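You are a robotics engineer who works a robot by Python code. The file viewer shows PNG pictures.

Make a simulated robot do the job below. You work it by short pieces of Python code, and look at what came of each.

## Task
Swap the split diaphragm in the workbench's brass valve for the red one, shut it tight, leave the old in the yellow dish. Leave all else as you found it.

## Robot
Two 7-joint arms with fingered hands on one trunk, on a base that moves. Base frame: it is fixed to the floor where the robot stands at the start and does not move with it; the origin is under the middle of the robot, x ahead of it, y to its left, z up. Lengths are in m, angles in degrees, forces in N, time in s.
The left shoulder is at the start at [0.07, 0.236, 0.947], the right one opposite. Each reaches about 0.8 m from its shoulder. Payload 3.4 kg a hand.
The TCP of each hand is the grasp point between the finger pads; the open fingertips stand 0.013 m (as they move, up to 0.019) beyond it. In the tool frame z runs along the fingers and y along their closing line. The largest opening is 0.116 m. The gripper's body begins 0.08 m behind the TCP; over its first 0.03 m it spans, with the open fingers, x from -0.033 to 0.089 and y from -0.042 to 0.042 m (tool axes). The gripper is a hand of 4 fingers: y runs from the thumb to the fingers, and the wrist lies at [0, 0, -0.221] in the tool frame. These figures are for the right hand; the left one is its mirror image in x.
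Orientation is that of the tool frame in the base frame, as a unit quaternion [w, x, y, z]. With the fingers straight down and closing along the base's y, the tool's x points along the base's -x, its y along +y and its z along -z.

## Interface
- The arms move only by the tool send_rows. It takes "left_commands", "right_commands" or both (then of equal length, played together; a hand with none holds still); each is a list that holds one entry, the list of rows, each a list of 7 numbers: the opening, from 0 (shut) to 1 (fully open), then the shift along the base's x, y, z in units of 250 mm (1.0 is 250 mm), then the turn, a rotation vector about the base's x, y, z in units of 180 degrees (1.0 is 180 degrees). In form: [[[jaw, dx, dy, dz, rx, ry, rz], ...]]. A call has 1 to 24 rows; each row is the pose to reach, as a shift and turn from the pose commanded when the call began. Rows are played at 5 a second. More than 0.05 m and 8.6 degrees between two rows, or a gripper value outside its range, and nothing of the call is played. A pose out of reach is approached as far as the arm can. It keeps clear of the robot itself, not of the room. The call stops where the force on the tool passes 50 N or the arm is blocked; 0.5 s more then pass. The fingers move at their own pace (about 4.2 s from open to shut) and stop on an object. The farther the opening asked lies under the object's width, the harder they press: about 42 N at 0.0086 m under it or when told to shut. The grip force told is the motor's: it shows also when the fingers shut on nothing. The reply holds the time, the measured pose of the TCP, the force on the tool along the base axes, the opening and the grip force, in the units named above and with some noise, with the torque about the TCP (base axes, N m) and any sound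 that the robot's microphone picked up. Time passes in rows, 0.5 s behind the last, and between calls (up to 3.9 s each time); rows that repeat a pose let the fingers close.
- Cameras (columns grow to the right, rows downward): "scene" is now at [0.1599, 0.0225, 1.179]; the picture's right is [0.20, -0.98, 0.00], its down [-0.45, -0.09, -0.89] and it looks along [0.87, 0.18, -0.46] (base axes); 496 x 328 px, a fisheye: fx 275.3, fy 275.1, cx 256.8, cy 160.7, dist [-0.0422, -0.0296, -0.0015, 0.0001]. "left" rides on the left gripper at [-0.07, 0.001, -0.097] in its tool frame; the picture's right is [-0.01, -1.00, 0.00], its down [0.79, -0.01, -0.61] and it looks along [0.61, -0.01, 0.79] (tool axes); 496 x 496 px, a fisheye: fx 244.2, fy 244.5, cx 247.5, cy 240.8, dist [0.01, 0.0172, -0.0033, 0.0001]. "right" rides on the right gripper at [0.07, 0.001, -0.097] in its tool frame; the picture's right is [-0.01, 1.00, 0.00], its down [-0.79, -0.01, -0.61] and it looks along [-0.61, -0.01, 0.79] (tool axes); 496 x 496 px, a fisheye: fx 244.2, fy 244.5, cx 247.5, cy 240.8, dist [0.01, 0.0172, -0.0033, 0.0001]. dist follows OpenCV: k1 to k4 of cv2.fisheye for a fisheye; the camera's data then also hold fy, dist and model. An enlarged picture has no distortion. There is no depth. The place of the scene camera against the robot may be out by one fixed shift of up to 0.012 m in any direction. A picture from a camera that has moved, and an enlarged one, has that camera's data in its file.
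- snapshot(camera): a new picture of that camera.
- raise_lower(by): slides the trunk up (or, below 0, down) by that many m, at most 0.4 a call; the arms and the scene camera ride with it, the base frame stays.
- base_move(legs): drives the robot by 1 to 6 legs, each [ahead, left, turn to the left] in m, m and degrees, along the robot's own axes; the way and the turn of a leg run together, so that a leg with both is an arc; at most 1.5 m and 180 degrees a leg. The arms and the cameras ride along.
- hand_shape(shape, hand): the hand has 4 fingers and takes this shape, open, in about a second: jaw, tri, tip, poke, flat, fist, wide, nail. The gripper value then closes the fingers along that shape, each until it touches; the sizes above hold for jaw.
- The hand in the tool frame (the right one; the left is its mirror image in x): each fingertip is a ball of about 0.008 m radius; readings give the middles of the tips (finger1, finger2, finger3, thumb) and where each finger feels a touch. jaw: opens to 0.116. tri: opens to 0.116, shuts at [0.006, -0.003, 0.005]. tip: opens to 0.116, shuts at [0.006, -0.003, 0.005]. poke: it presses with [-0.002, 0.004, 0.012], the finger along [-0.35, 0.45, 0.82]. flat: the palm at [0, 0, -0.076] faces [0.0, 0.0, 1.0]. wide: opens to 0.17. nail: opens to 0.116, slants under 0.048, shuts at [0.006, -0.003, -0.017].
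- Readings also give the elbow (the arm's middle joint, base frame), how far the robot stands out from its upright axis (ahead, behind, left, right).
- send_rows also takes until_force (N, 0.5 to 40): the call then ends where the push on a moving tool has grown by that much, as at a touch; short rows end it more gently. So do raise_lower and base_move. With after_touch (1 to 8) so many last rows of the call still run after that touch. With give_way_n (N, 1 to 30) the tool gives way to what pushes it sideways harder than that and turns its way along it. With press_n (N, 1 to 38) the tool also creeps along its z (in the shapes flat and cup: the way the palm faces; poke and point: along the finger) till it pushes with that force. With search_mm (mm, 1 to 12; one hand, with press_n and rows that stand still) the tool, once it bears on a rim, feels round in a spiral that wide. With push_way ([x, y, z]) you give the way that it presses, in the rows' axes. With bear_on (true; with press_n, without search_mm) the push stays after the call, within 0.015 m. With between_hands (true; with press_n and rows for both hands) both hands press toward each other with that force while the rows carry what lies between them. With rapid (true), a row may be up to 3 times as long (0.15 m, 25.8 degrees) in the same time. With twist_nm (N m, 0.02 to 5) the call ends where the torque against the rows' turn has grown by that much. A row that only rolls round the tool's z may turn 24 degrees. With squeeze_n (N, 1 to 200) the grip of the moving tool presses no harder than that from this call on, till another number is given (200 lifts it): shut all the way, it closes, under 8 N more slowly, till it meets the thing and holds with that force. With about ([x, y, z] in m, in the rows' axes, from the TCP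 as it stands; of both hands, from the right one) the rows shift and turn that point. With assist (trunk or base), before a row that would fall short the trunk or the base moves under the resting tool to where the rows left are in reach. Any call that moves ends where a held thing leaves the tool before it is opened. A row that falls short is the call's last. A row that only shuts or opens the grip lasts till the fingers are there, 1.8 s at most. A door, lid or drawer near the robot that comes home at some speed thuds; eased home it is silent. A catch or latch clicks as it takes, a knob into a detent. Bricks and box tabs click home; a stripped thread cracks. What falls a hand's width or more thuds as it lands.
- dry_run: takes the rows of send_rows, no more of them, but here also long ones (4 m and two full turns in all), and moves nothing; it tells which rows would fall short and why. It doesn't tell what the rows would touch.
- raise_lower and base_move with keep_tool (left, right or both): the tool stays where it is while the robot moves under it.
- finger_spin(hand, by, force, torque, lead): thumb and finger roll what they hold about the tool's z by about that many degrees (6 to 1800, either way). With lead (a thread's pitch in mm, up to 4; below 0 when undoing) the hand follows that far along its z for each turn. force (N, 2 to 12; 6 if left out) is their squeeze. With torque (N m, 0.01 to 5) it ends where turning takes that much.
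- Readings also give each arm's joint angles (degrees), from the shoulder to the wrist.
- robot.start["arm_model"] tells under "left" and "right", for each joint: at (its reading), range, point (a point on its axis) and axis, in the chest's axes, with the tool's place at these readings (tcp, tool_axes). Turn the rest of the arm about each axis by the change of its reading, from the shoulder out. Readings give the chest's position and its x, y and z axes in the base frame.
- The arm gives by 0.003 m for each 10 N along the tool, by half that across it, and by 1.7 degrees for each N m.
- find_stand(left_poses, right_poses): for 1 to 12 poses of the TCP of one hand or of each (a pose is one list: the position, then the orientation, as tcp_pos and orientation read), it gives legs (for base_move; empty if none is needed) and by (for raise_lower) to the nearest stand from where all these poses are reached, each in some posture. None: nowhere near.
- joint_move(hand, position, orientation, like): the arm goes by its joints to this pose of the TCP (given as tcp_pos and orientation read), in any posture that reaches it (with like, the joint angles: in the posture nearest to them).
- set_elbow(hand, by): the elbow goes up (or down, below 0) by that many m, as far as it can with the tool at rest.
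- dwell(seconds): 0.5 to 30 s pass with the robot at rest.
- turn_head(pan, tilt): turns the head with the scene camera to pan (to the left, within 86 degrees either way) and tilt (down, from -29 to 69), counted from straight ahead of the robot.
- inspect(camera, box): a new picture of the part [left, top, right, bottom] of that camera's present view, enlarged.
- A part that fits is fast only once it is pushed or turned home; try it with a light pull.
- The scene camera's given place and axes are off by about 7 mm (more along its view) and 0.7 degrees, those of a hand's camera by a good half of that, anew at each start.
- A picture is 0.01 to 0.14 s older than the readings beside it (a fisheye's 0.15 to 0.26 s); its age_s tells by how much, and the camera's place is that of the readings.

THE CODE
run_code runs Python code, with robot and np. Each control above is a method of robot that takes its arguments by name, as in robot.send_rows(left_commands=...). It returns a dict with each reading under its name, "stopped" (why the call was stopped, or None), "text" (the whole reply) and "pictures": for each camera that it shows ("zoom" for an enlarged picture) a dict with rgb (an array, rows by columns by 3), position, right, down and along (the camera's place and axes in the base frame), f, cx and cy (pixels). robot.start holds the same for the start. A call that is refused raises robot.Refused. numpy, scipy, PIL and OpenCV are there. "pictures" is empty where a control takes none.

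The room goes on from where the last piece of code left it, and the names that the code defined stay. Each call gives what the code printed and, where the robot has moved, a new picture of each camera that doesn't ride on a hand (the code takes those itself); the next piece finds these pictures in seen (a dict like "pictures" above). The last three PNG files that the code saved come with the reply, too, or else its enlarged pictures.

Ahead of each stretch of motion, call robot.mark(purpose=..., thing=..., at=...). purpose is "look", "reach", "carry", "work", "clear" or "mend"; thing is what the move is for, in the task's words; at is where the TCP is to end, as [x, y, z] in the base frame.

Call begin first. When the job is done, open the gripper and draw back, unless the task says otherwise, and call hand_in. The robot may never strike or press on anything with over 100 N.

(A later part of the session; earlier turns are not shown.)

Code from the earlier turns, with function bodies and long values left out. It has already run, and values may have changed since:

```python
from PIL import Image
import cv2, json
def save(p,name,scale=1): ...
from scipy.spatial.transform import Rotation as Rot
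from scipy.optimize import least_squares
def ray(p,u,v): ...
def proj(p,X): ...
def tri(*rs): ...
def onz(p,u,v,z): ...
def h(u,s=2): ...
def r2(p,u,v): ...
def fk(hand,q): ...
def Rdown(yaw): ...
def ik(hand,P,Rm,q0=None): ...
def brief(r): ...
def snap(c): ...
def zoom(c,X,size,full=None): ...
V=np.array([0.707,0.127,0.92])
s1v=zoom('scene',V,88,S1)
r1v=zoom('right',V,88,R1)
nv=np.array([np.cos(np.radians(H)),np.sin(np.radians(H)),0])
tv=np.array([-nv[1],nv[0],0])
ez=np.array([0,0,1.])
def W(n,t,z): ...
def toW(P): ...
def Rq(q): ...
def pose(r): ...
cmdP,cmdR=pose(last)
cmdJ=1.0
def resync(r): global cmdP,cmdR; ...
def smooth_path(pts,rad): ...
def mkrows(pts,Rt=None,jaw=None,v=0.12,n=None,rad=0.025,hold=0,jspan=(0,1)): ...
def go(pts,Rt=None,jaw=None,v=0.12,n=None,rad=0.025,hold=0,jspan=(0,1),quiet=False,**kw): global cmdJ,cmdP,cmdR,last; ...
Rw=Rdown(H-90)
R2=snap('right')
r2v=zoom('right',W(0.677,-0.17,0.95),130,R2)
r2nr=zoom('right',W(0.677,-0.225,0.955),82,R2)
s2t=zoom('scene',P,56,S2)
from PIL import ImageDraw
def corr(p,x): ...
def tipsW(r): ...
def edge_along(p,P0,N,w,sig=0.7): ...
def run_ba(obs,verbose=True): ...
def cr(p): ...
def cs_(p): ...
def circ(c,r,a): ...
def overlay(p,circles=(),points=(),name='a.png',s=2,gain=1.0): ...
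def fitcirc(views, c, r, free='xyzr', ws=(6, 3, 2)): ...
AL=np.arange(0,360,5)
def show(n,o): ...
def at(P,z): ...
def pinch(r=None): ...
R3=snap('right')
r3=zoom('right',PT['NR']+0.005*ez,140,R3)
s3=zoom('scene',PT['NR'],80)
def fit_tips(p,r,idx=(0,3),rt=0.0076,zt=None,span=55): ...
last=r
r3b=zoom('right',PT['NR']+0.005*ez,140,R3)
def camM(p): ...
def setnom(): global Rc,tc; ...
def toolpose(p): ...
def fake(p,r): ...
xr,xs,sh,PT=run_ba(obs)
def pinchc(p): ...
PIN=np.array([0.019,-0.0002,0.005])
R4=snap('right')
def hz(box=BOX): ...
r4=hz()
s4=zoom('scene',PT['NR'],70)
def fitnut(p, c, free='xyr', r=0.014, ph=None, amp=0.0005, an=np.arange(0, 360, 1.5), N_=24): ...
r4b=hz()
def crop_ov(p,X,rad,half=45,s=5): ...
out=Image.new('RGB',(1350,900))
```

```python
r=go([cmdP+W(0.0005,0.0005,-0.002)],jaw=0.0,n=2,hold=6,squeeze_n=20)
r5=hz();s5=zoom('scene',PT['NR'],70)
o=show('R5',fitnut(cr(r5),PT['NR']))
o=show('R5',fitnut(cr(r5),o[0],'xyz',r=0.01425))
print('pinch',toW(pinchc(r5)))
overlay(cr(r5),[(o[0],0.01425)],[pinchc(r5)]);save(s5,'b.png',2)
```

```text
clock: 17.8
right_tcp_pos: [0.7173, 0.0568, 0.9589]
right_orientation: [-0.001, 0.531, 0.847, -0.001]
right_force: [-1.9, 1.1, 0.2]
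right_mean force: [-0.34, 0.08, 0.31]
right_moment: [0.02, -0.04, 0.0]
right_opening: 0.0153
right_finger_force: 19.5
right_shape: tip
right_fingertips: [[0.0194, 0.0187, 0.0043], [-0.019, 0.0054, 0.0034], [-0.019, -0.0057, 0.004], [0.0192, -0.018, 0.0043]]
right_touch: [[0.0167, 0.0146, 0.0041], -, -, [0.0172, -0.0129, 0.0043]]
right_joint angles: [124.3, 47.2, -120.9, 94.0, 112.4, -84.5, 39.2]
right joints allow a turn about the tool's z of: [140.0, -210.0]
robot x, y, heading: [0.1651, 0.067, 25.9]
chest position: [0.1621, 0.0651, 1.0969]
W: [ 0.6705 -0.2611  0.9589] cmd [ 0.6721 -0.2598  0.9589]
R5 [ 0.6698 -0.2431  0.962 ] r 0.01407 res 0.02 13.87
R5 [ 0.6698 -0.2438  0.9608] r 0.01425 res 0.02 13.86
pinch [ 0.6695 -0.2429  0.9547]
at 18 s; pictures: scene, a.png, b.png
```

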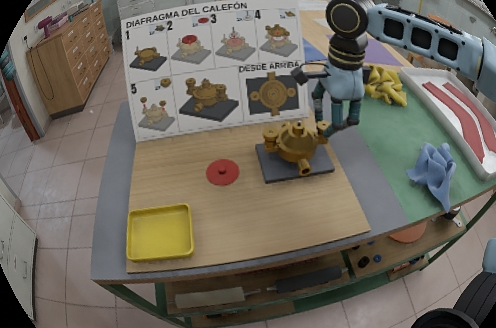

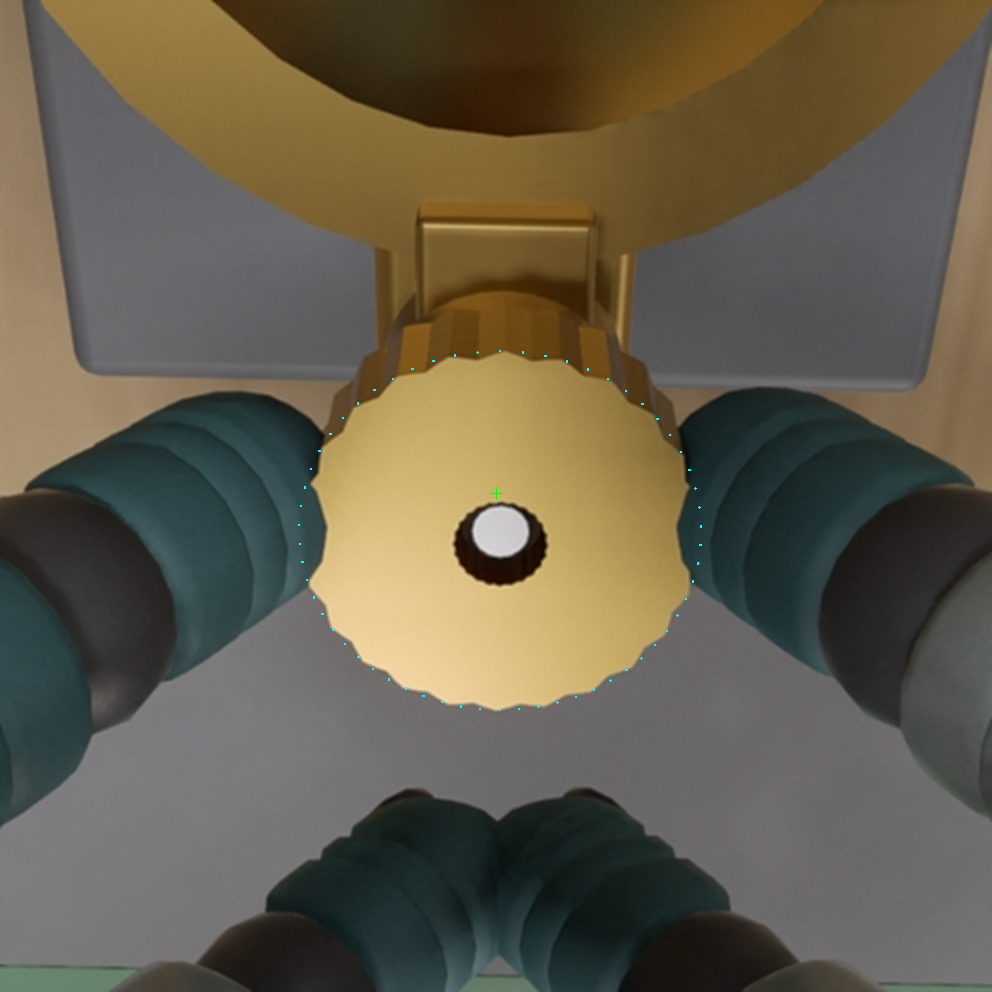

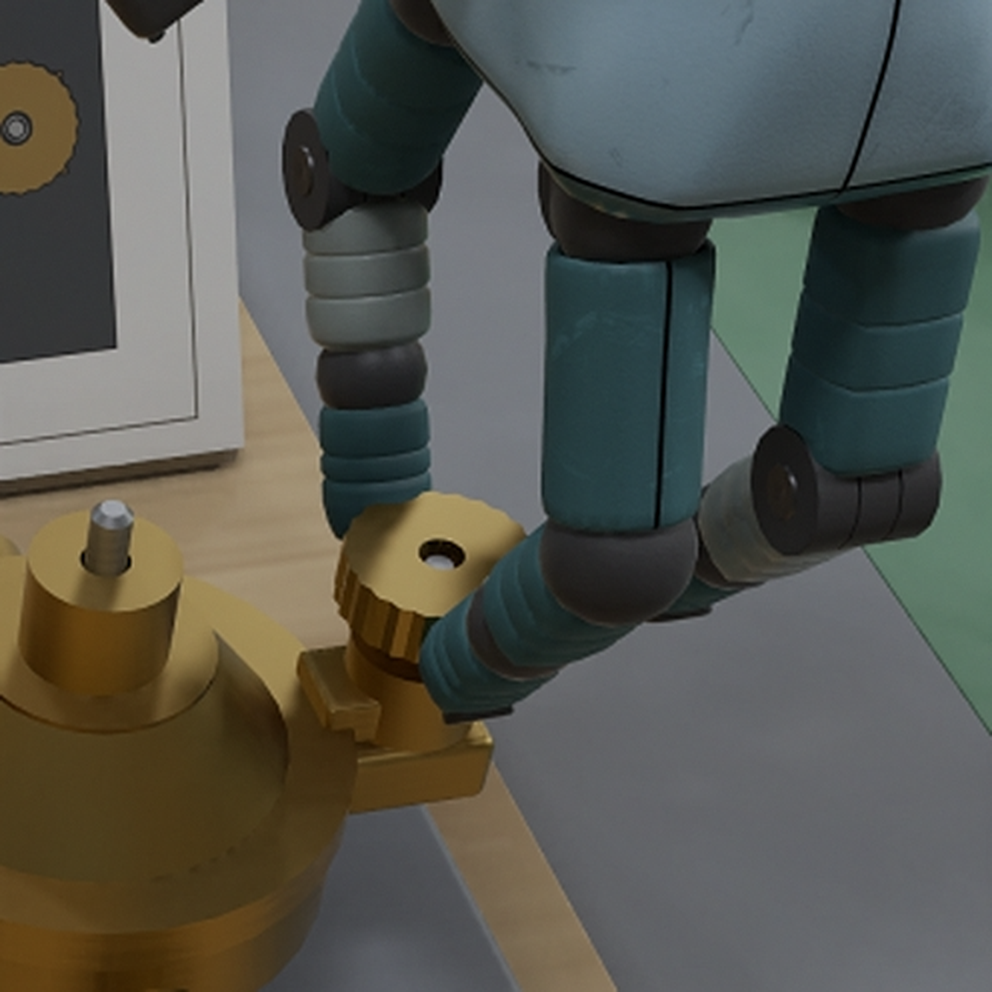

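```python
def turn(deg,n,dz=0.0,hold=0,jaw=None,pin=None,**kw):
    global cmdP,cmdR,last,cmdJ
    ab=cmdR@(PIN if pin is None else pin); j=cmdJ if jaw is None else jaw
    rows=[[j,0,0,dz*i/n/0.25,0,0,deg*i/n/180] for i in range(1,n+1)]; rows+=[rows[-1]]*hold
    r=robot.send_rows(right_commands=[rows],about=[float(a) for a in ab],**kw); last=r; cmdJ=j
    if r['stopped']: resync(r)
    else:
        Rz=Rot.from_euler('z',deg,degrees=True).as_matrix(); cmdP=cmdP+ab-Rz@ab+dz*ez; cmdR=Rz@cmdR
    return r
def yaw(r):
    Rm=pose(r)[1]; return np.degrees(Rot.from_matrix(Rm@Rw.T).as_rotvec())
def tq(r):
    F=np.array(r.get('right_mean force',r['right_force']));M=np.array(r['right_moment']); return (M-np.cross(pose(r)[1]@PIN,F))
robot.mark(purpose='work',thing='right knurled nut of the brass valve',at=list(cmdP))
for k in range(2):
    r=turn(6,1,hold=2); p=hz()
    print(r['stopped'],yaw(r),r.get('right_mean force'),tq(r),r['right_fingertips'][0],r['right_fingertips'][3]); show('nut',fitnut(cr(p),o[0],'xyz',r=0.01425))
brief(r); save(p,'a.png',2)
```

```text
None [-0.1334  0.219   5.8904] [-2.55, 0.93, -0.16] [-0.0021 -0.0311 -0.0515] [0.0194, 0.0187, 0.0043] [0.0192, -0.018, 0.0043]
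nut [ 0.6697 -0.2445  0.9607] r 0.01425 res 0.02 3.91
None [-0.3892  0.2441 12.0952] [-4.04, 0.01, -0.39] [-0.0343 -0.0158 -0.0498] [0.0194, 0.0187, 0.0043] [0.0192, -0.018, 0.0043]
nut [ 0.6701 -0.245   0.96  ] r 0.01425 res 0.02 10.32
clock: 19.4
right_tcp_pos: [0.7213, 0.0587, 0.9601]
right_orientation: [0.0, 0.439, 0.898, -0.004]
right_force: [-4.8, -0.3, -0.6]
right_mean force: [-4.04, 0.01, -0.39]
right_moment: [-0.04, 0.0, 0.01]
right_opening: 0.0154
right_finger_force: 20.1
right_shape: tip
right_fingertips: [[0.0194, 0.0187, 0.0043], [-0.019, 0.0054, 0.0034], [-0.019, -0.0057, 0.004], [0.0192, -0.018, 0.0043]]
right_touch: [[0.0166, 0.0149, 0.0044], -, -, [0.0169, -0.0136, 0.0043]]
right_joint angles: [124.0, 46.0, -121.1, 92.4, 112.8, -84.7, 26.6]
right joints allow a turn about the tool's z of: [150.0, -200.0]
robot x, y, heading: [0.1651, 0.067, 25.8]
chest position: [0.1618, 0.0656, 1.0962]
at 19 s; pictures: scene, a.png
```

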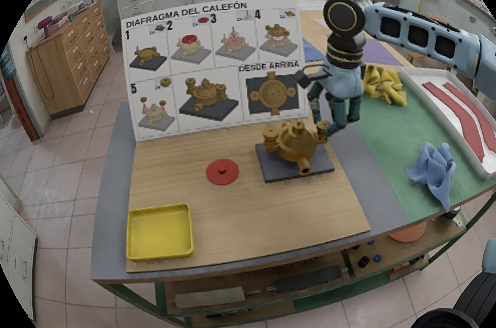

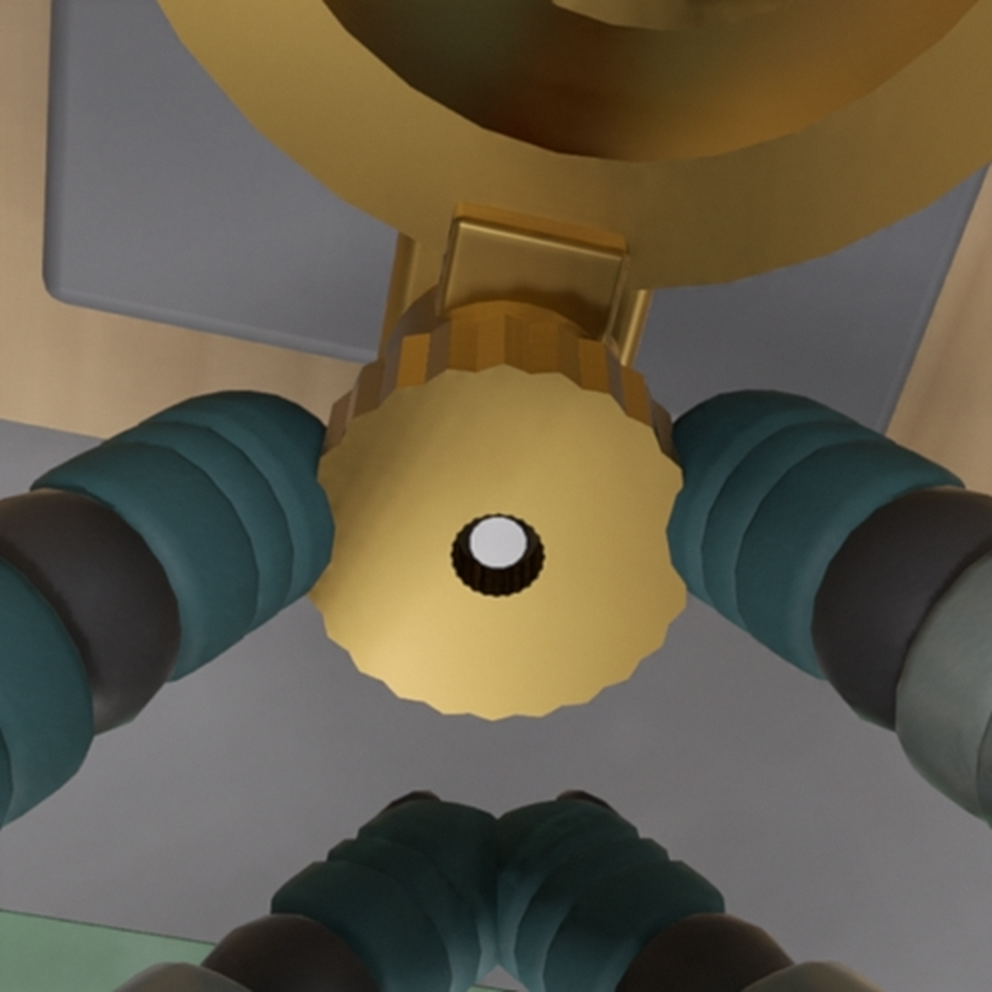

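```python
r=robot.finger_spin(hand='right',by=-360,force=6,lead=-1.0); last=r; brief(r)
p=hz(); s6=zoom('scene',PT['NR'],70)
o=show('nut',fitnut(cr(p),at(PT['NR'],0.962),'xyz',r=0.01425)); print('pinch',toW(pinchc(p)),yaw(r))
overlay(cr(p),[(o[0],0.01425)],[pinchc(p)]);save(s6,'b.png',2)
```

```text
clock: 50.0
right_tcp_pos: [0.7113, 0.0698, 0.9612]
right_orientation: [0.0, -0.299, 0.954, 0.006]
right_force: [-0.1, 1.5, -0.3]
right_mean force: [-0.02, 1.95, 0.03]
right_moment: [0.02, 0.01, -0.02]
right_opening: 0.0005
right_finger_force: 4.0
right_shape: tip
right_fingertips: [[0.0199, 0.0067, 0.0053], [-0.0191, 0.0095, 0.0044], [-0.019, -0.0057, 0.004], [0.0183, -0.006, 0.0035]]
right_touch: [[0.0147, 0.0039, 0.0037], [-0.0135, 0.0074, 0.0041], [-0.014, -0.003, 0.0042], -]
right_joint angles: [93.9, 49.5, -79.9, 94.2, 93.8, -102.0, -53.9]
robot x, y, heading: [0.1652, 0.067, 25.8]
chest position: [0.1626, 0.0665, 1.0962]
fingers rolled: -264.0
strokes: 4
stopped: the grip shut on nothing
nut [ 0.6758 -0.2427  0.9544] r 0.01425 res 0.29 3.64
pinch [ 0.652  -0.2521  0.9565] [ 0.6619 -0.4152 99.0025]
at 50 s; pictures: scene, a.png, b.png
```

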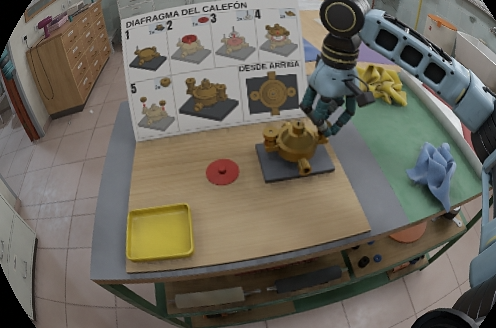

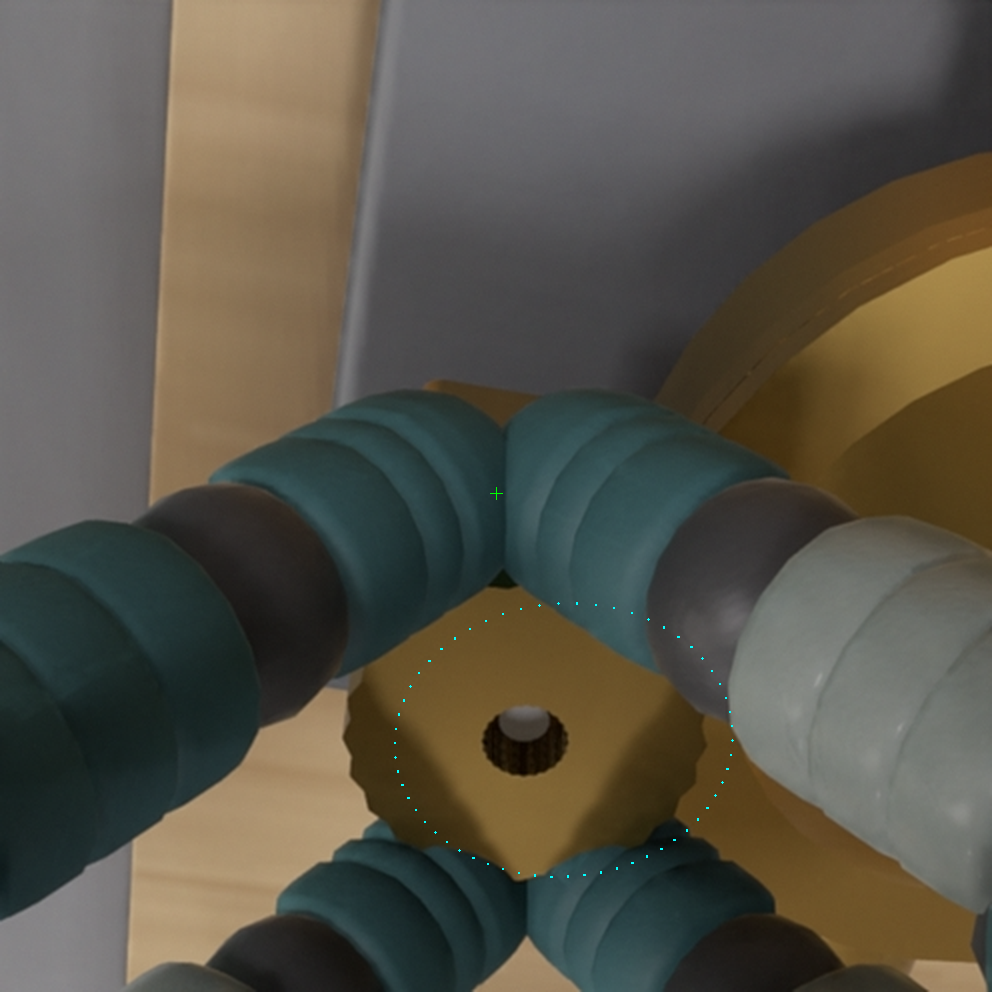

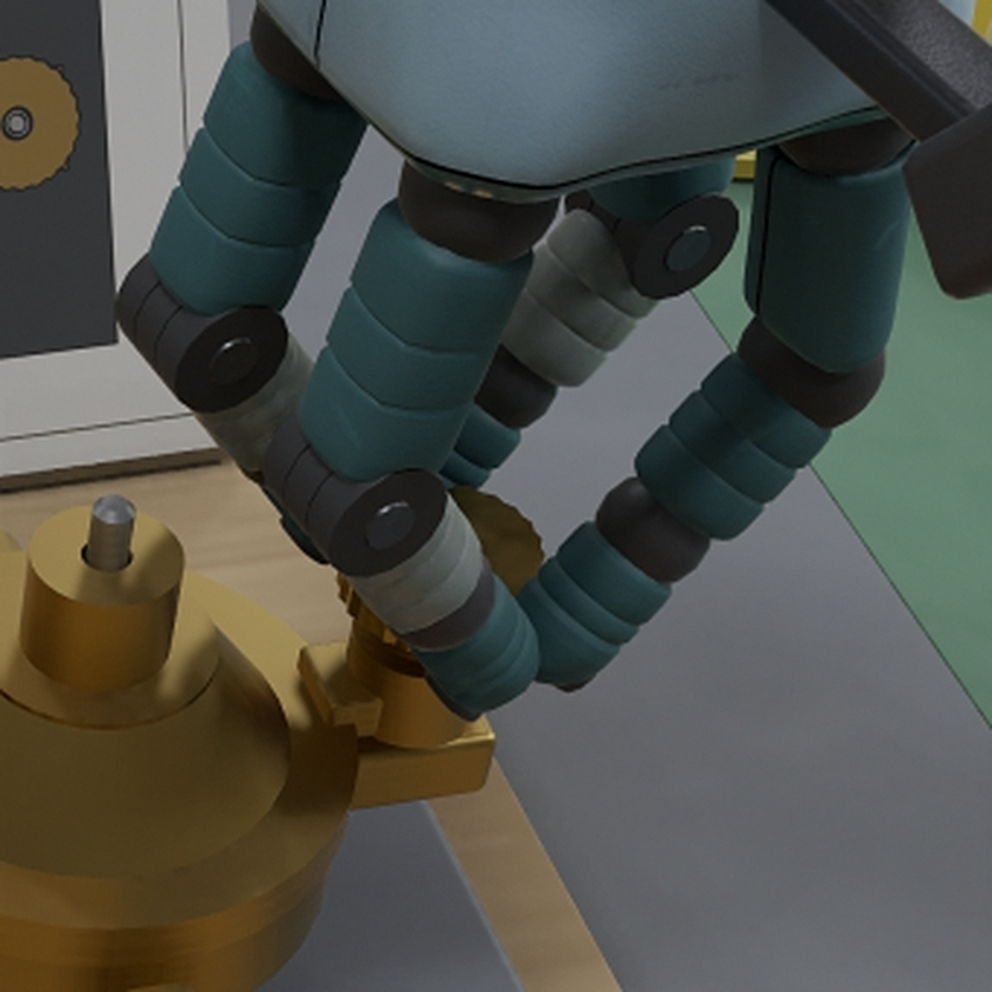

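```python
r6=p; R6=snap('right'); rd6=last
P,Rm=toolpose(r6)
def onplane(p,u,v,P0,N):
    o,d=ray(p,h(u),h(v)); return o+d*((P0-o)@N)/(d@N)
for nm,(u,v),x in [('PIP1',(391,520),0.030),('PIP2',(233,358),-0.008),('PIP3',(689,248),-0.008),('DIPth',(652,528),0.019),('PIPth',(812,362),0.019),('tipth',(570,635),0.019)]:
    X=onplane(cs_(s6),u,v,P+Rm[:,0]*x,Rm[:,0]); print(nm,Rm.T@(X-P))
print('boss',toW(onz(cs_(s6),h(107),h(557),0.9703)),toW(onz(cs_(s5),h(105),h(562),0.9703)))
s6b=zoom('scene',V,110)
overlay(cs_(s6b),[(PT['NL'],0.01425),(PT['boss'],0.011)],[PT['pFL'],PT['pFR'],PT['pin']],name='a.png')
overlay(cr(R6),[(PT['NL'],0.01425),(PT['boss'],0.011)],[PT['pFL'],PT['pFR'],PT['pin']],name='b.png')
r6z=hz([208,190,298,280]); save(r6z,'c.png',2)
```

```text
PIP1 [ 0.03    0.0404 -0.0402]
PIP2 [-0.008   0.0425 -0.0396]
PIP3 [-0.008  -0.0309 -0.0387]
DIPth [ 0.019  -0.014  -0.0137]
PIPth [ 0.019  -0.0331 -0.0374]
tipth [ 0.019  -0.005   0.0035]
boss [ 0.6707 -0.1916  0.9703] [ 0.6708 -0.1911  0.9703]
at 50 s; pictures: a.png, b.png, c.png
```

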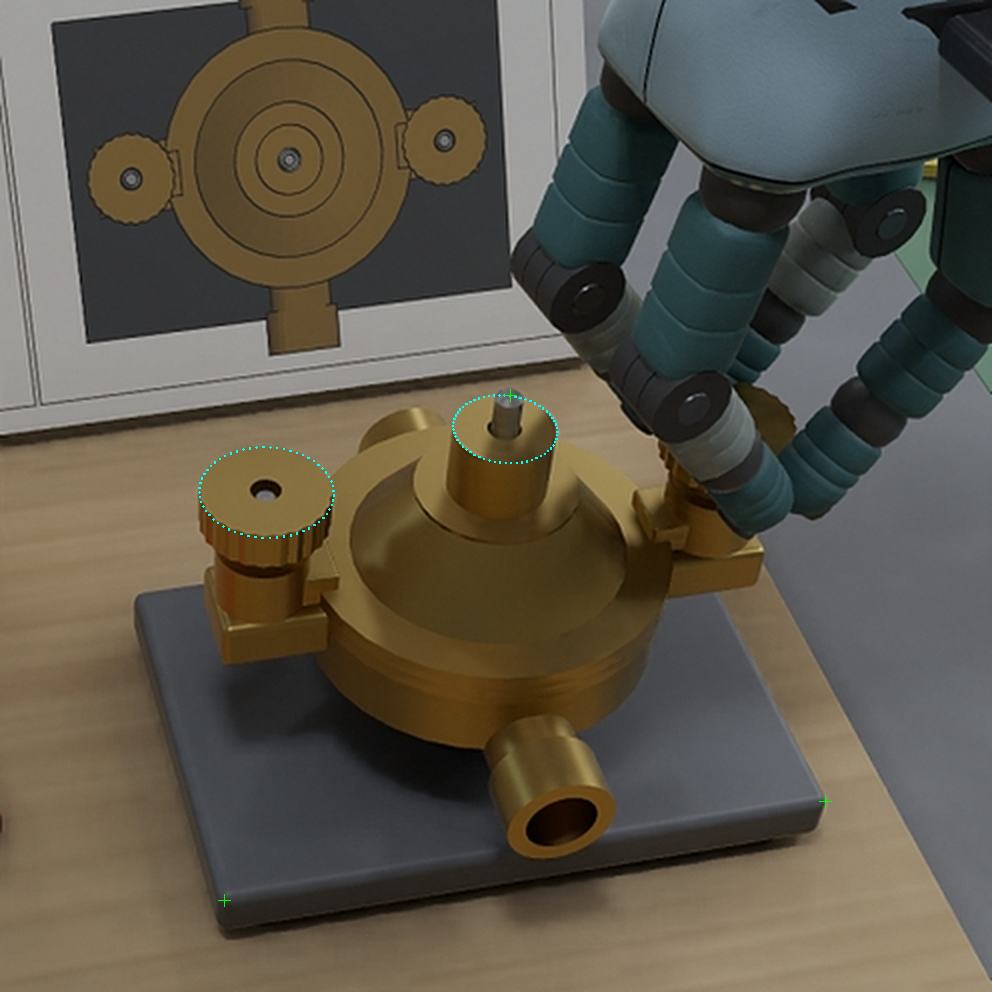

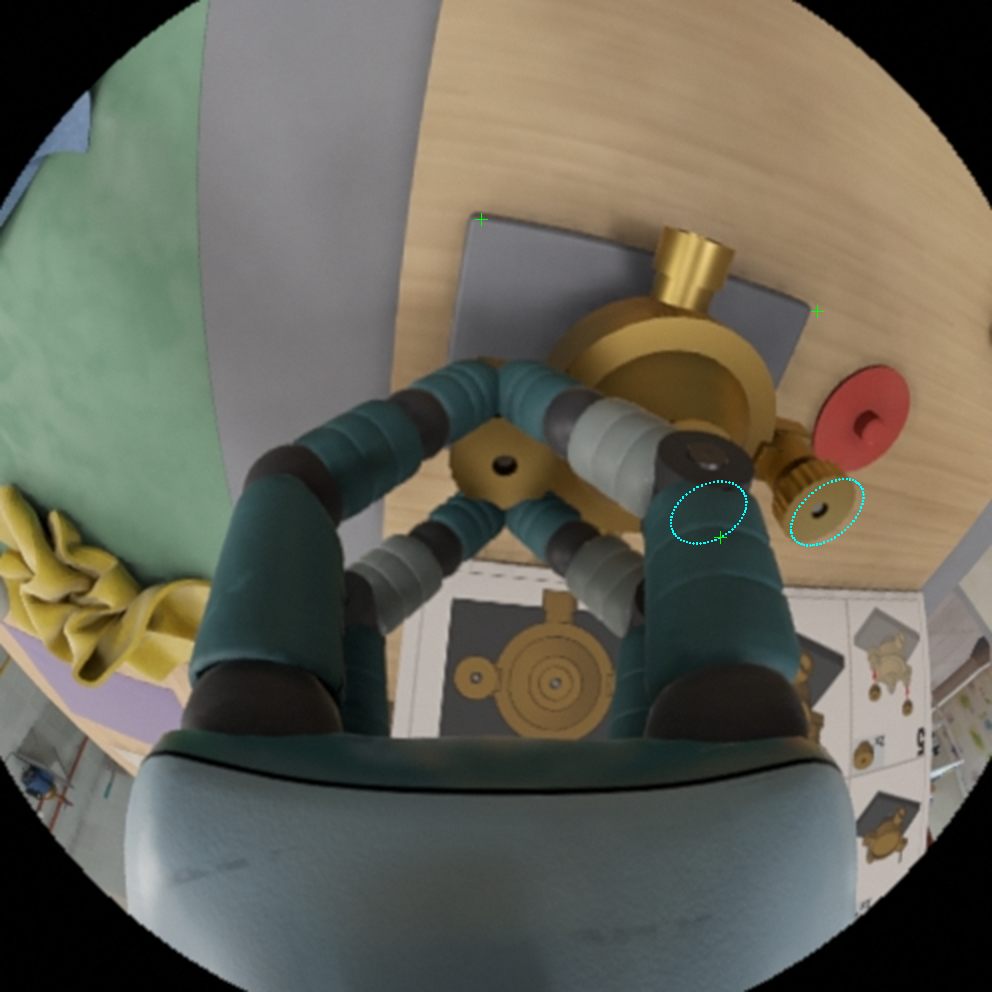

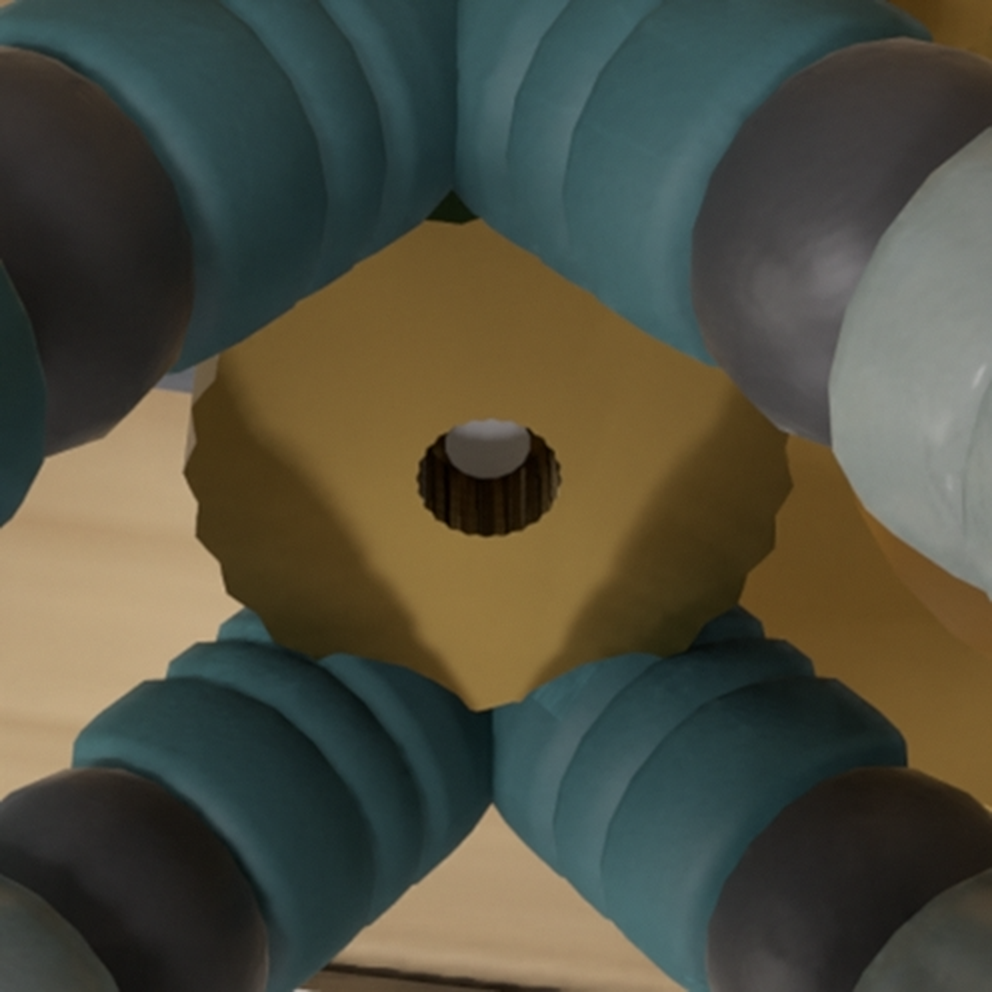

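```python
def stud_depth(p,c,uv):
    o,d=ray(p,h(uv[0]),h(uv[1])); s=((c-o)[:2]@d[:2])/(d[:2]@d[:2]); return c[2]-(o+s*d)[2]
o4=fitnut(cr(r4),PT['NR'],'xyz',r=0.01425); print('depth before',stud_depth(cr(r4),o4[0],(503.5,489)))
oh=show('hole',fitcirc([(cr(r4),AL)],o4[0],0.0031,'xyr',ws=(3,2)))
os_=show('stud',fitcirc([(cr(r4),np.arange(180,360,6))],o4[0]-0.002*ez,0.002,'zr',ws=(3,2)))
c0=onz(cr(r6z),h(489),h(478),0.9625)
o6=show('nut',fitnut(cr(r6z),c0,'xyz',r=0.01425,an=np.r_[np.arange(50,105,1.),np.arange(275,325,1.)]))
P,Rm=toolpose(r6z); print('in tool',Rm.T@(o6[0]-P)); print('depth now',stud_depth(cr(r6z),o6[0],(488,444)))
overlay(cr(r6z),[(o6[0],0.01425),(o6[0],oh[1])])
resync(rd6)
for sgn in (1,-1):
    print(robot.dry_run(right_commands=[[[0.12,0,0,0,0,0,sgn*20*i/180] for i in range(1,13)]])['text'])
```

```text
depth before 0.002029818250074311
hole [ 0.6707 -0.2442  0.9589] r 0.0033 res 0.13 72
stud [ 0.6707 -0.2442  0.957 ] r 0.00204 res 0.01 30
nut [ 0.6699 -0.2471  0.9623] r 0.01425 res 0.01 6.99
in tool [ 0.0005  0.002  -0.0007]
depth now 0.002826700802567861
right hand would fall short: row 7, 8, 9, 10, 11, 12 (row 7: joint 7 at its end (1 is at the shoulder); short by 0.0 m and 21.0 degrees; another posture of the arm reaches the last pose; with assist the robot looks for a place from which the rows are in reach)
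right fingertips at the last pose, as now bent (base frame): [[0.717, 0.089, 0.956], [0.722, 0.051, 0.957], [0.708, 0.05, 0.957], [0.704, 0.088, 0.956]]
every row is in reach
right fingertips at the last pose, as now bent (base frame): [[0.725, 0.055, 0.956], [0.69, 0.069, 0.957], [0.696, 0.082, 0.957], [0.731, 0.066, 0.956]]
at 50 s; pictures: scene, a.png
```

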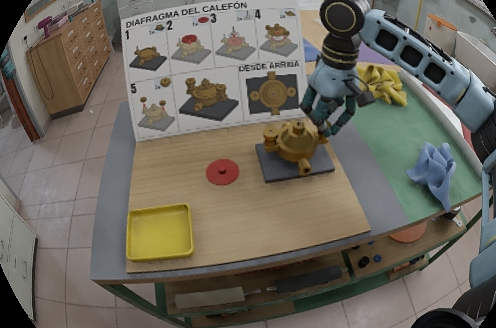

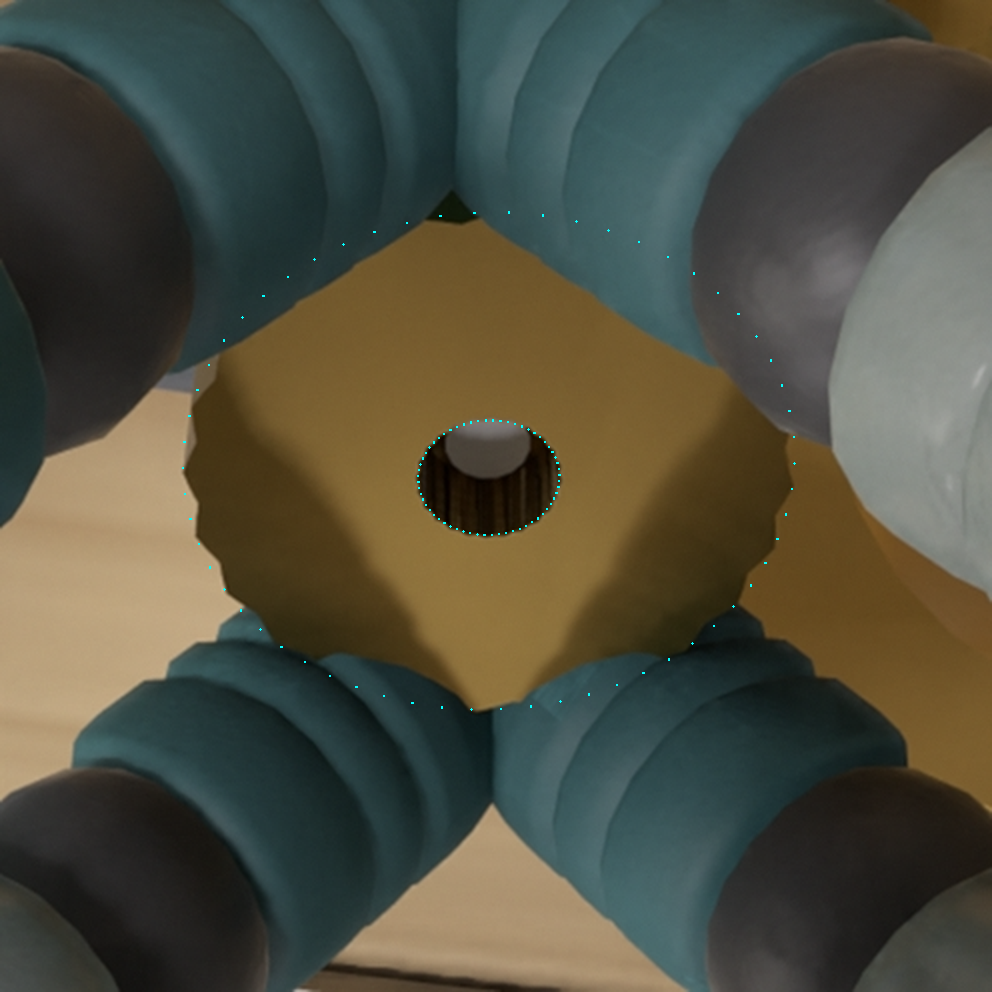

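```python
def send(rows,**kw):
    # rows: (jaw, shift[3] m, yaw deg)
    global cmdP,cmdR,cmdJ,last
    R_=[[float(j)]+[float(x)/0.25 for x in d]+[0.,0.,float(a)/180] for j,d,a in rows]
    r=robot.send_rows(right_commands=[R_],**kw); last=r; cmdJ=rows[-1][0]
    if r['stopped']: resync(r)
    else:
        cmdP=pose(r)[0] if ('press_n' in kw or 'give_way_n' in kw) else cmdP+np.array(rows[-1][1])
        cmdR=Rot.from_euler('z',rows[-1][2],degrees=True).as_matrix()@cmdR
    return r
CB=[203,190,293,280]
def nut_in_cage(p=None,name=None,z0=0.0):
    p=p or hz(CB); q=cr(p); P,Rm=toolpose(p)
    g=np.array(p['rgb']).astype(float)
    sc=cv2.GaussianBlur(g[...,0]-g[...,2],(0,0),2)
    k=np.zeros((121,121),np.float32);cv2.ellipse(k,(60,60),(55,46),0,0,360,1,-1);k2=np.zeros_like(k);cv2.ellipse(k2,(60,60),(35,28),0,0,360,1,-1)
    k=(k-k2)/(k-k2).sum()-k2/k2.sum()
    resp=cv2.filter2D(sc.astype(np.float32),-1,k); u0,v0=proj(q,P+Rm@np.array([0,0,z0]))[0].astype(int)
    sub=resp[max(v0-100,0):v0+100,u0-70:u0+70]; dv,du=np.unravel_index(np.argmax(sub),sub.shape)
    c0=onz(q,u0-70+du,max(v0-100,0)+dv,P[2]-z0)
    c1=fitcirc([(q,AL)],c0,0.0033,'xy',ws=(6,3))[0]
    ay=np.degrees(np.arctan2(Rm[:,1]@tv,Rm[:,1]@nv)); an=np.r_[np.arange(-27,27,1.),np.arange(153,207,1.)]+ay
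    c2=fitcirc([(q,an[::2])],c1,0.014,'xr' if abs(Rm[0,1])>0.7 else 'yr',ws=(12,6))
    o_=np.array(q['position']); c1=o_+(c1-o_)*0.014/c2[1]
    o=fitnut(q,c1,'xyz',r=0.01425,an=an)
    # keep the hole's ray, take depth from the rim
    c=o_+(c1-o_)*(o[0][2]-o_[2])/(c1[2]-o_[2])
    if name: overlay(q,[(c,0.01425),(c,0.0033)],name=name,gain=1.3)
    return dict(p=p,c=c,tool=Rm.T@(c-P),res=o[2],ph=o[3],phrel=(o[3]-ay)%15,Rm=Rm)
m=nut_in_cage(r6z); print({k:v for k,v in m.items() if k not in('p','Rm')})
d=m['Rm']@np.array([m['tool'][0],m['tool'][1],0])
rows=[(0,d,0)]+[(0,d+ez*0.0003*i/5,20*i) for i in range(1,6)]; rows+=[rows[-1]]*2
r=send(rows,squeeze_n=30); brief(r)
m=nut_in_cage(name='a.png'); print({k:v for k,v in m.items() if k not in('p','Rm')},toW(m['c']))
```

```text
{'c': array([0.7107, 0.069 , 0.9622]), 'tool': array([ 0.0005,  0.002 , -0.0007]), 'res': 0.01781727256083051, 'ph': np.float64(7.02), 'phrel': np.float64(13.086873560070543)}
clock: 51.9
right_tcp_pos: [0.7106, 0.072, 0.9609]
right_orientation: [0.003, 0.923, -0.385, -0.007]
right_force: [3.2, 4.0, 0.4]
right_mean force: [2.62, 4.07, 0.17]
right_moment: [0.04, 0.0, -0.04]
right_opening: 0.0002
right_finger_force: 30.1
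right_shape: tip
right_fingertips: [[0.0193, 0.0071, 0.0061], [-0.0193, 0.0016, 0.0004], [-0.0193, -0.005, 0.0051], [0.0194, 0.0001, 0.0002]]
right_joint angles: [93.5, 48.4, -78.9, 93.1, 94.0, -103.8, -153.6]
right joints allow a turn about the tool's z of: [320.0, -10.0]
robot x, y, heading: [0.1651, 0.067, 25.8]
chest position: [0.1637, 0.0662, 1.0937]
{'c': array([0.7249, 0.0651, 0.9665]), 'tool': array([ 0.0133, -0.0047, -0.0054]), 'res': 0.08887473366831454, 'ph': np.float64(3.48), 'phrel': np.float64(14.580395696154653)} [ 0.6809 -0.2569  0.9665]
at 52 s; pictures: scene, a.png
```

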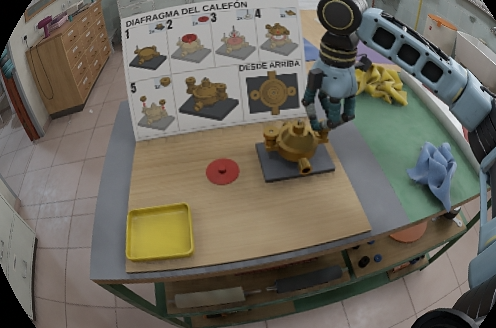

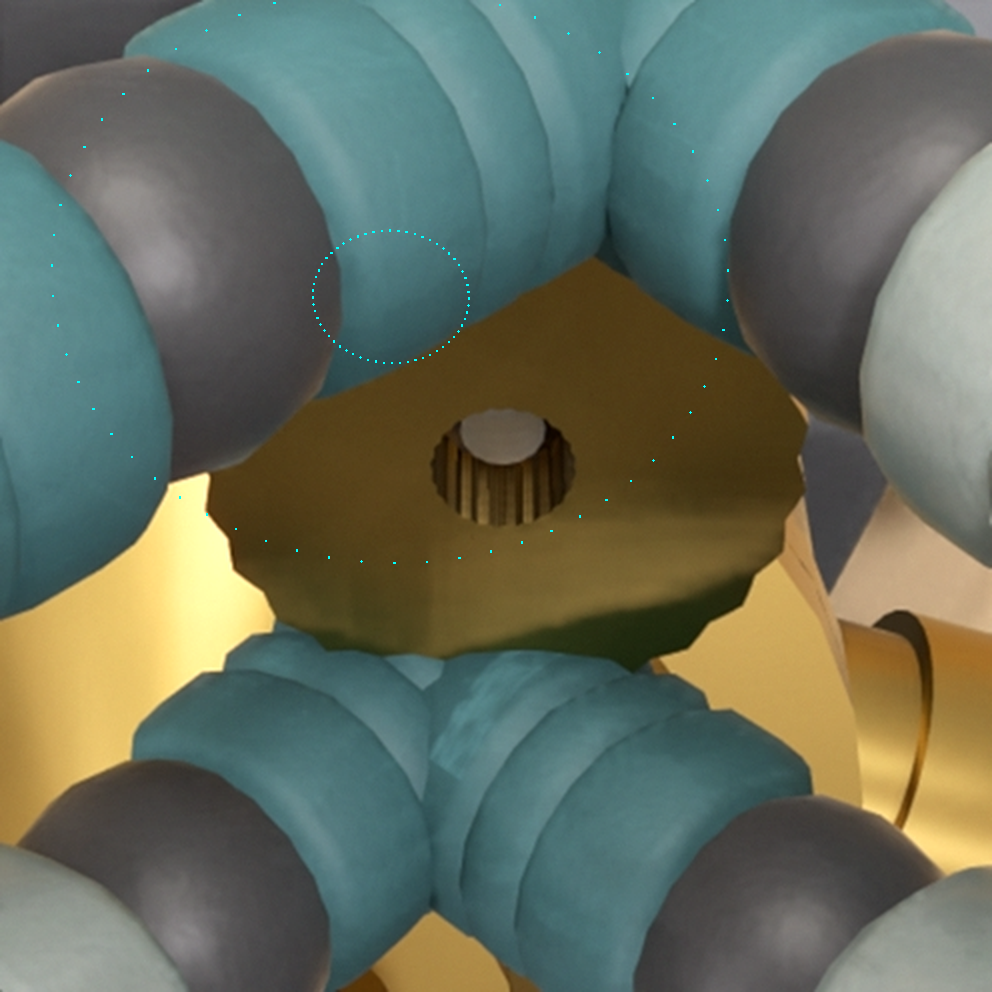

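```python
def nut_in_cage(p=None,name=None,z0=0.0,sr=45):
    p=p or hz(CB); q=cr(p); P,Rm=toolpose(p)
    g=np.log(cv2.GaussianBlur(np.array(p['rgb']).astype(np.float32),(0,0),1.0).sum(2)+20)
    gx=cv2.Sobel(g,cv2.CV_32F,1,0);gy=cv2.Sobel(g,cv2.CV_32F,0,1)
    ce=P+Rm@np.array([0,0,z0]); uv0=proj(q,ce)[0]; a=np.arange(0,360,6.)
    E=proj(q,circ(ce,0.0033,a)); T=proj(q,circ(ce,0.0033,a+1))-E; N=np.c_[T[:,1],-T[:,0]];N/=np.linalg.norm(N,axis=1)[:,None]
    du,dv=np.meshgrid(np.arange(-sr,sr+1),np.arange(-sr,sr+1)); U=np.round(E[:,0]).astype(int)+du[...,None];Vv=np.round(E[:,1]).astype(int)+dv[...,None]
    sc=np.minimum(abs(gx[Vv,U]*N[:,0]+gy[Vv,U]*N[:,1]),0.4).mean(2); k=np.unravel_index(np.argmax(sc),sc.shape)
    c0=onz(q,uv0[0]+du[k],uv0[1]+dv[k],ce[2])
    c1=fitcirc([(q,AL)],c0,0.0033,'xy',ws=(3,2))[0]
    ay=np.degrees(np.arctan2(Rm[:,1]@tv,Rm[:,1]@nv)); an=np.r_[np.arange(-15,30,1.),np.arange(150,195,1.)]*-1+ay
    c2=fitcirc([(q,an[::2])],c1,0.014,'r',ws=(10,5))
    o_=np.array(q['position']); c1=o_+(c1-o_)*0.014/c2[1]
    o=fitnut(q,c1,'xyz',r=0.01425,an=an)
    c=o_+(c1-o_)*(o[0][2]-o_[2])/(c1[2]-o_[2])
    if name: overlay(q,[(c,0.01425),(c,0.0033)],name=name,gain=1.3)
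    return dict(p=p,c=c,tool=Rm.T@(c-P),off=toW(c-P),res=round(o[2],3),ph=float(o[3]),phrel=round(float((o[3]-ay)%15),1),Rm=Rm,ay=ay)
def pm(m): print('nut',toW(m['c']),{k:m[k] for k in('tool','off','res','phrel')})
def sdepth(m,d0):
    o=fitcirc([(cr(m['p']),m['ay']-90+np.arange(-50,51,5))],m['c']-d0*ez,0.00204,'z',ws=(6,3)); return round(m['c'][2]-o[0][2],5),round(o[2],2)
m6=nut_in_cage(r6z);pm(m6);print(sdepth(m6,0.0028))
m=nut_in_cage(m['p'],name='a.png');pm(m);print(sdepth(m,0.003))
```

```text
nut [ 0.6699 -0.2472  0.9622] {'tool': array([ 0.0006,  0.002 , -0.0007]), 'off': array([-0.0009,  0.0019,  0.0007]), 'res': 0.013, 'phrel': 13.1}
(np.float64(0.00287), 0.09)
nut [ 0.6724 -0.2466  0.9615] {'tool': array([ 0.0009,  0.    , -0.0003]), 'off': array([ 0.0002, -0.0008,  0.0003]), 'res': 0.014, 'phrel': 9.4}
(np.float64(0.0031), 0.1)
at 52 s; pictures: a.png
```

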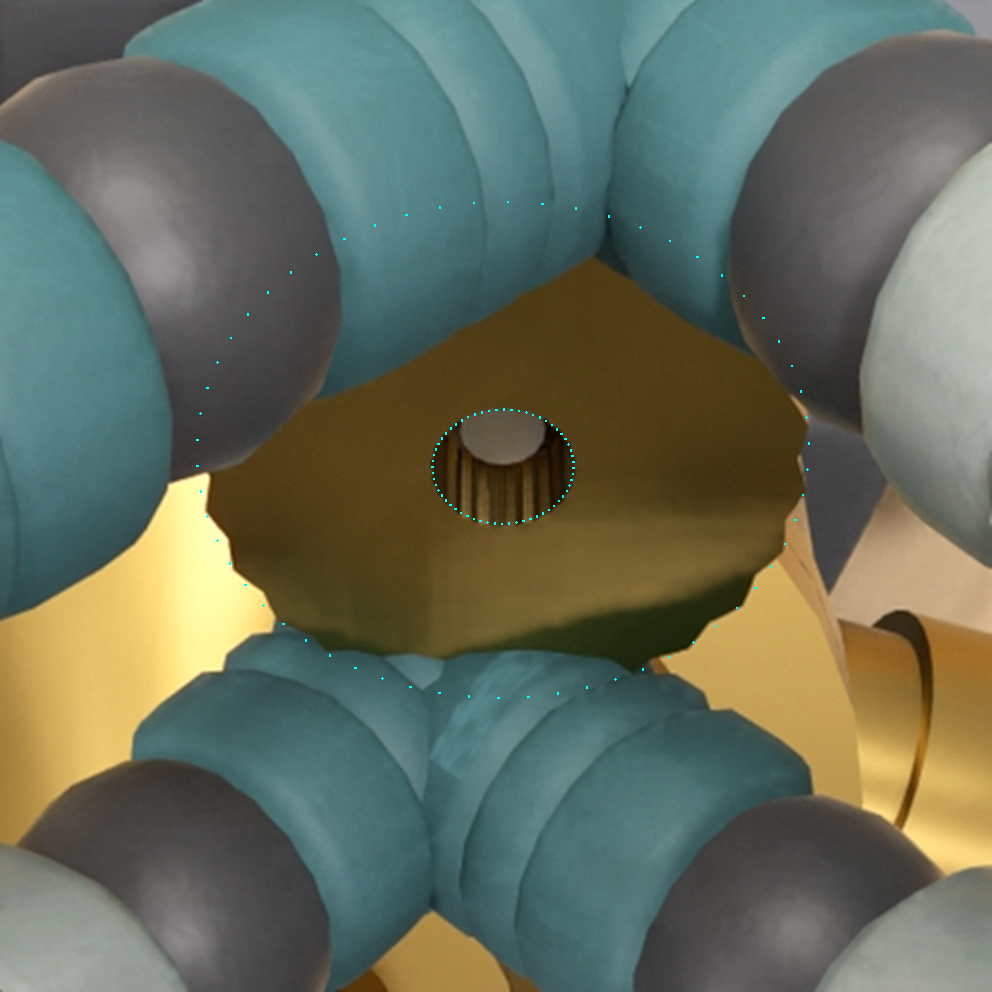

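```python
Z3=np.zeros(3); SA=315; NS=14
def back(sgn,d=Z3,jaw=0.125,A=SA,lift=0.003):
    n=int(np.ceil(A/22.6))
    rows=[(jaw,Z3,0)]+[(jaw,d*i/n+ez*lift*min(1,i/2,(n-i)/2),sgn*A*i/n) for i in range(1,n+1)]
    return send(rows)
def stroke(sgn,dz,d=Z3,A=SA,sq=10,hold=0,**kw):
    n=int(np.ceil(A/22.6))
    rows=[(0,Z3,0)]+[(0,(d+ez*dz)*i/n,sgn*A*i/n) for i in range(1,n+1)]; rows+=[rows[-1]]*hold
    return send(rows,squeeze_n=sq,**kw)
def st(r): print(r['clock'],r['stopped'],'P',toW(pose(r)[0]),'F',toW(np.array(r.get('right_mean force',r['right_force']))).round(1),'M',r['right_moment'],'op',r['right_opening'],r['right_finger_force'],'j7',r['right_joint angles'][6],[l for l in r['text'].split('\n') if 'sound' in l or 'heard' in l])
r=back(-1); st(r); m=nut_in_cage(name='a.png');pm(m);print(sdepth(m,0.003))
if not r['stopped']:
    r=stroke(1,0.000875); brief(r); m=nut_in_cage(name='b.png');pm(m);print(sdepth(m,0.004))
```

```text
56.6 None P [ 0.67   -0.2449  0.9602] F [0.4 0.6 0.8] M [-0.02, -0.02, -0.03] op 0.0159 0.1 j7 161.4 []
nut [ 0.6715 -0.2467  0.9605] {'tool': array([ 0.0014, -0.001 , -0.0005]), 'off': array([0.0017, 0.0003, 0.0004]), 'res': 0.017, 'phrel': 14.0}
(np.float64(0.00318), 0.29)
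clock: 61.3
right_tcp_pos: [0.7091, 0.0715, 0.962]
right_orientation: [0.004, 0.922, -0.387, -0.008]
right_force: [-2.2, 1.0, 0.2]
right_moment: [0.02, 0.03, -0.04]
right_opening: 0.0002
right_finger_force: 7.0
right_shape: tip
right_fingertips: [[0.0197, 0.0054, 0.0034], [-0.0195, 0.0052, 0.0041], [-0.0194, -0.0072, 0.0046], [0.0186, -0.0067, 0.0032]]
right_touch: [[0.0152, 0.0033, 0.004], -, -, [0.0161, -0.0031, 0.0032]]
right_joint angles: [93.8, 48.4, -79.2, 93.1, 94.2, -103.8, -153.5]
right joints allow a turn about the tool's z of: [320.0, -10.0]
robot x, y, heading: [0.1651, 0.067, 25.8]
chest position: [0.1622, 0.0646, 1.0938]
nut [ 0.6701 -0.2468  0.9619] {'tool': array([ 0.0009, -0.0011, -0.0007]), 'off': array([ 0.0013, -0.0005,  0.0007]), 'res': 0.012, 'phrel': 9.2}
(np.float64(0.00395), 0.09)
at 61 s; pictures: scene, a.png, b.png
```

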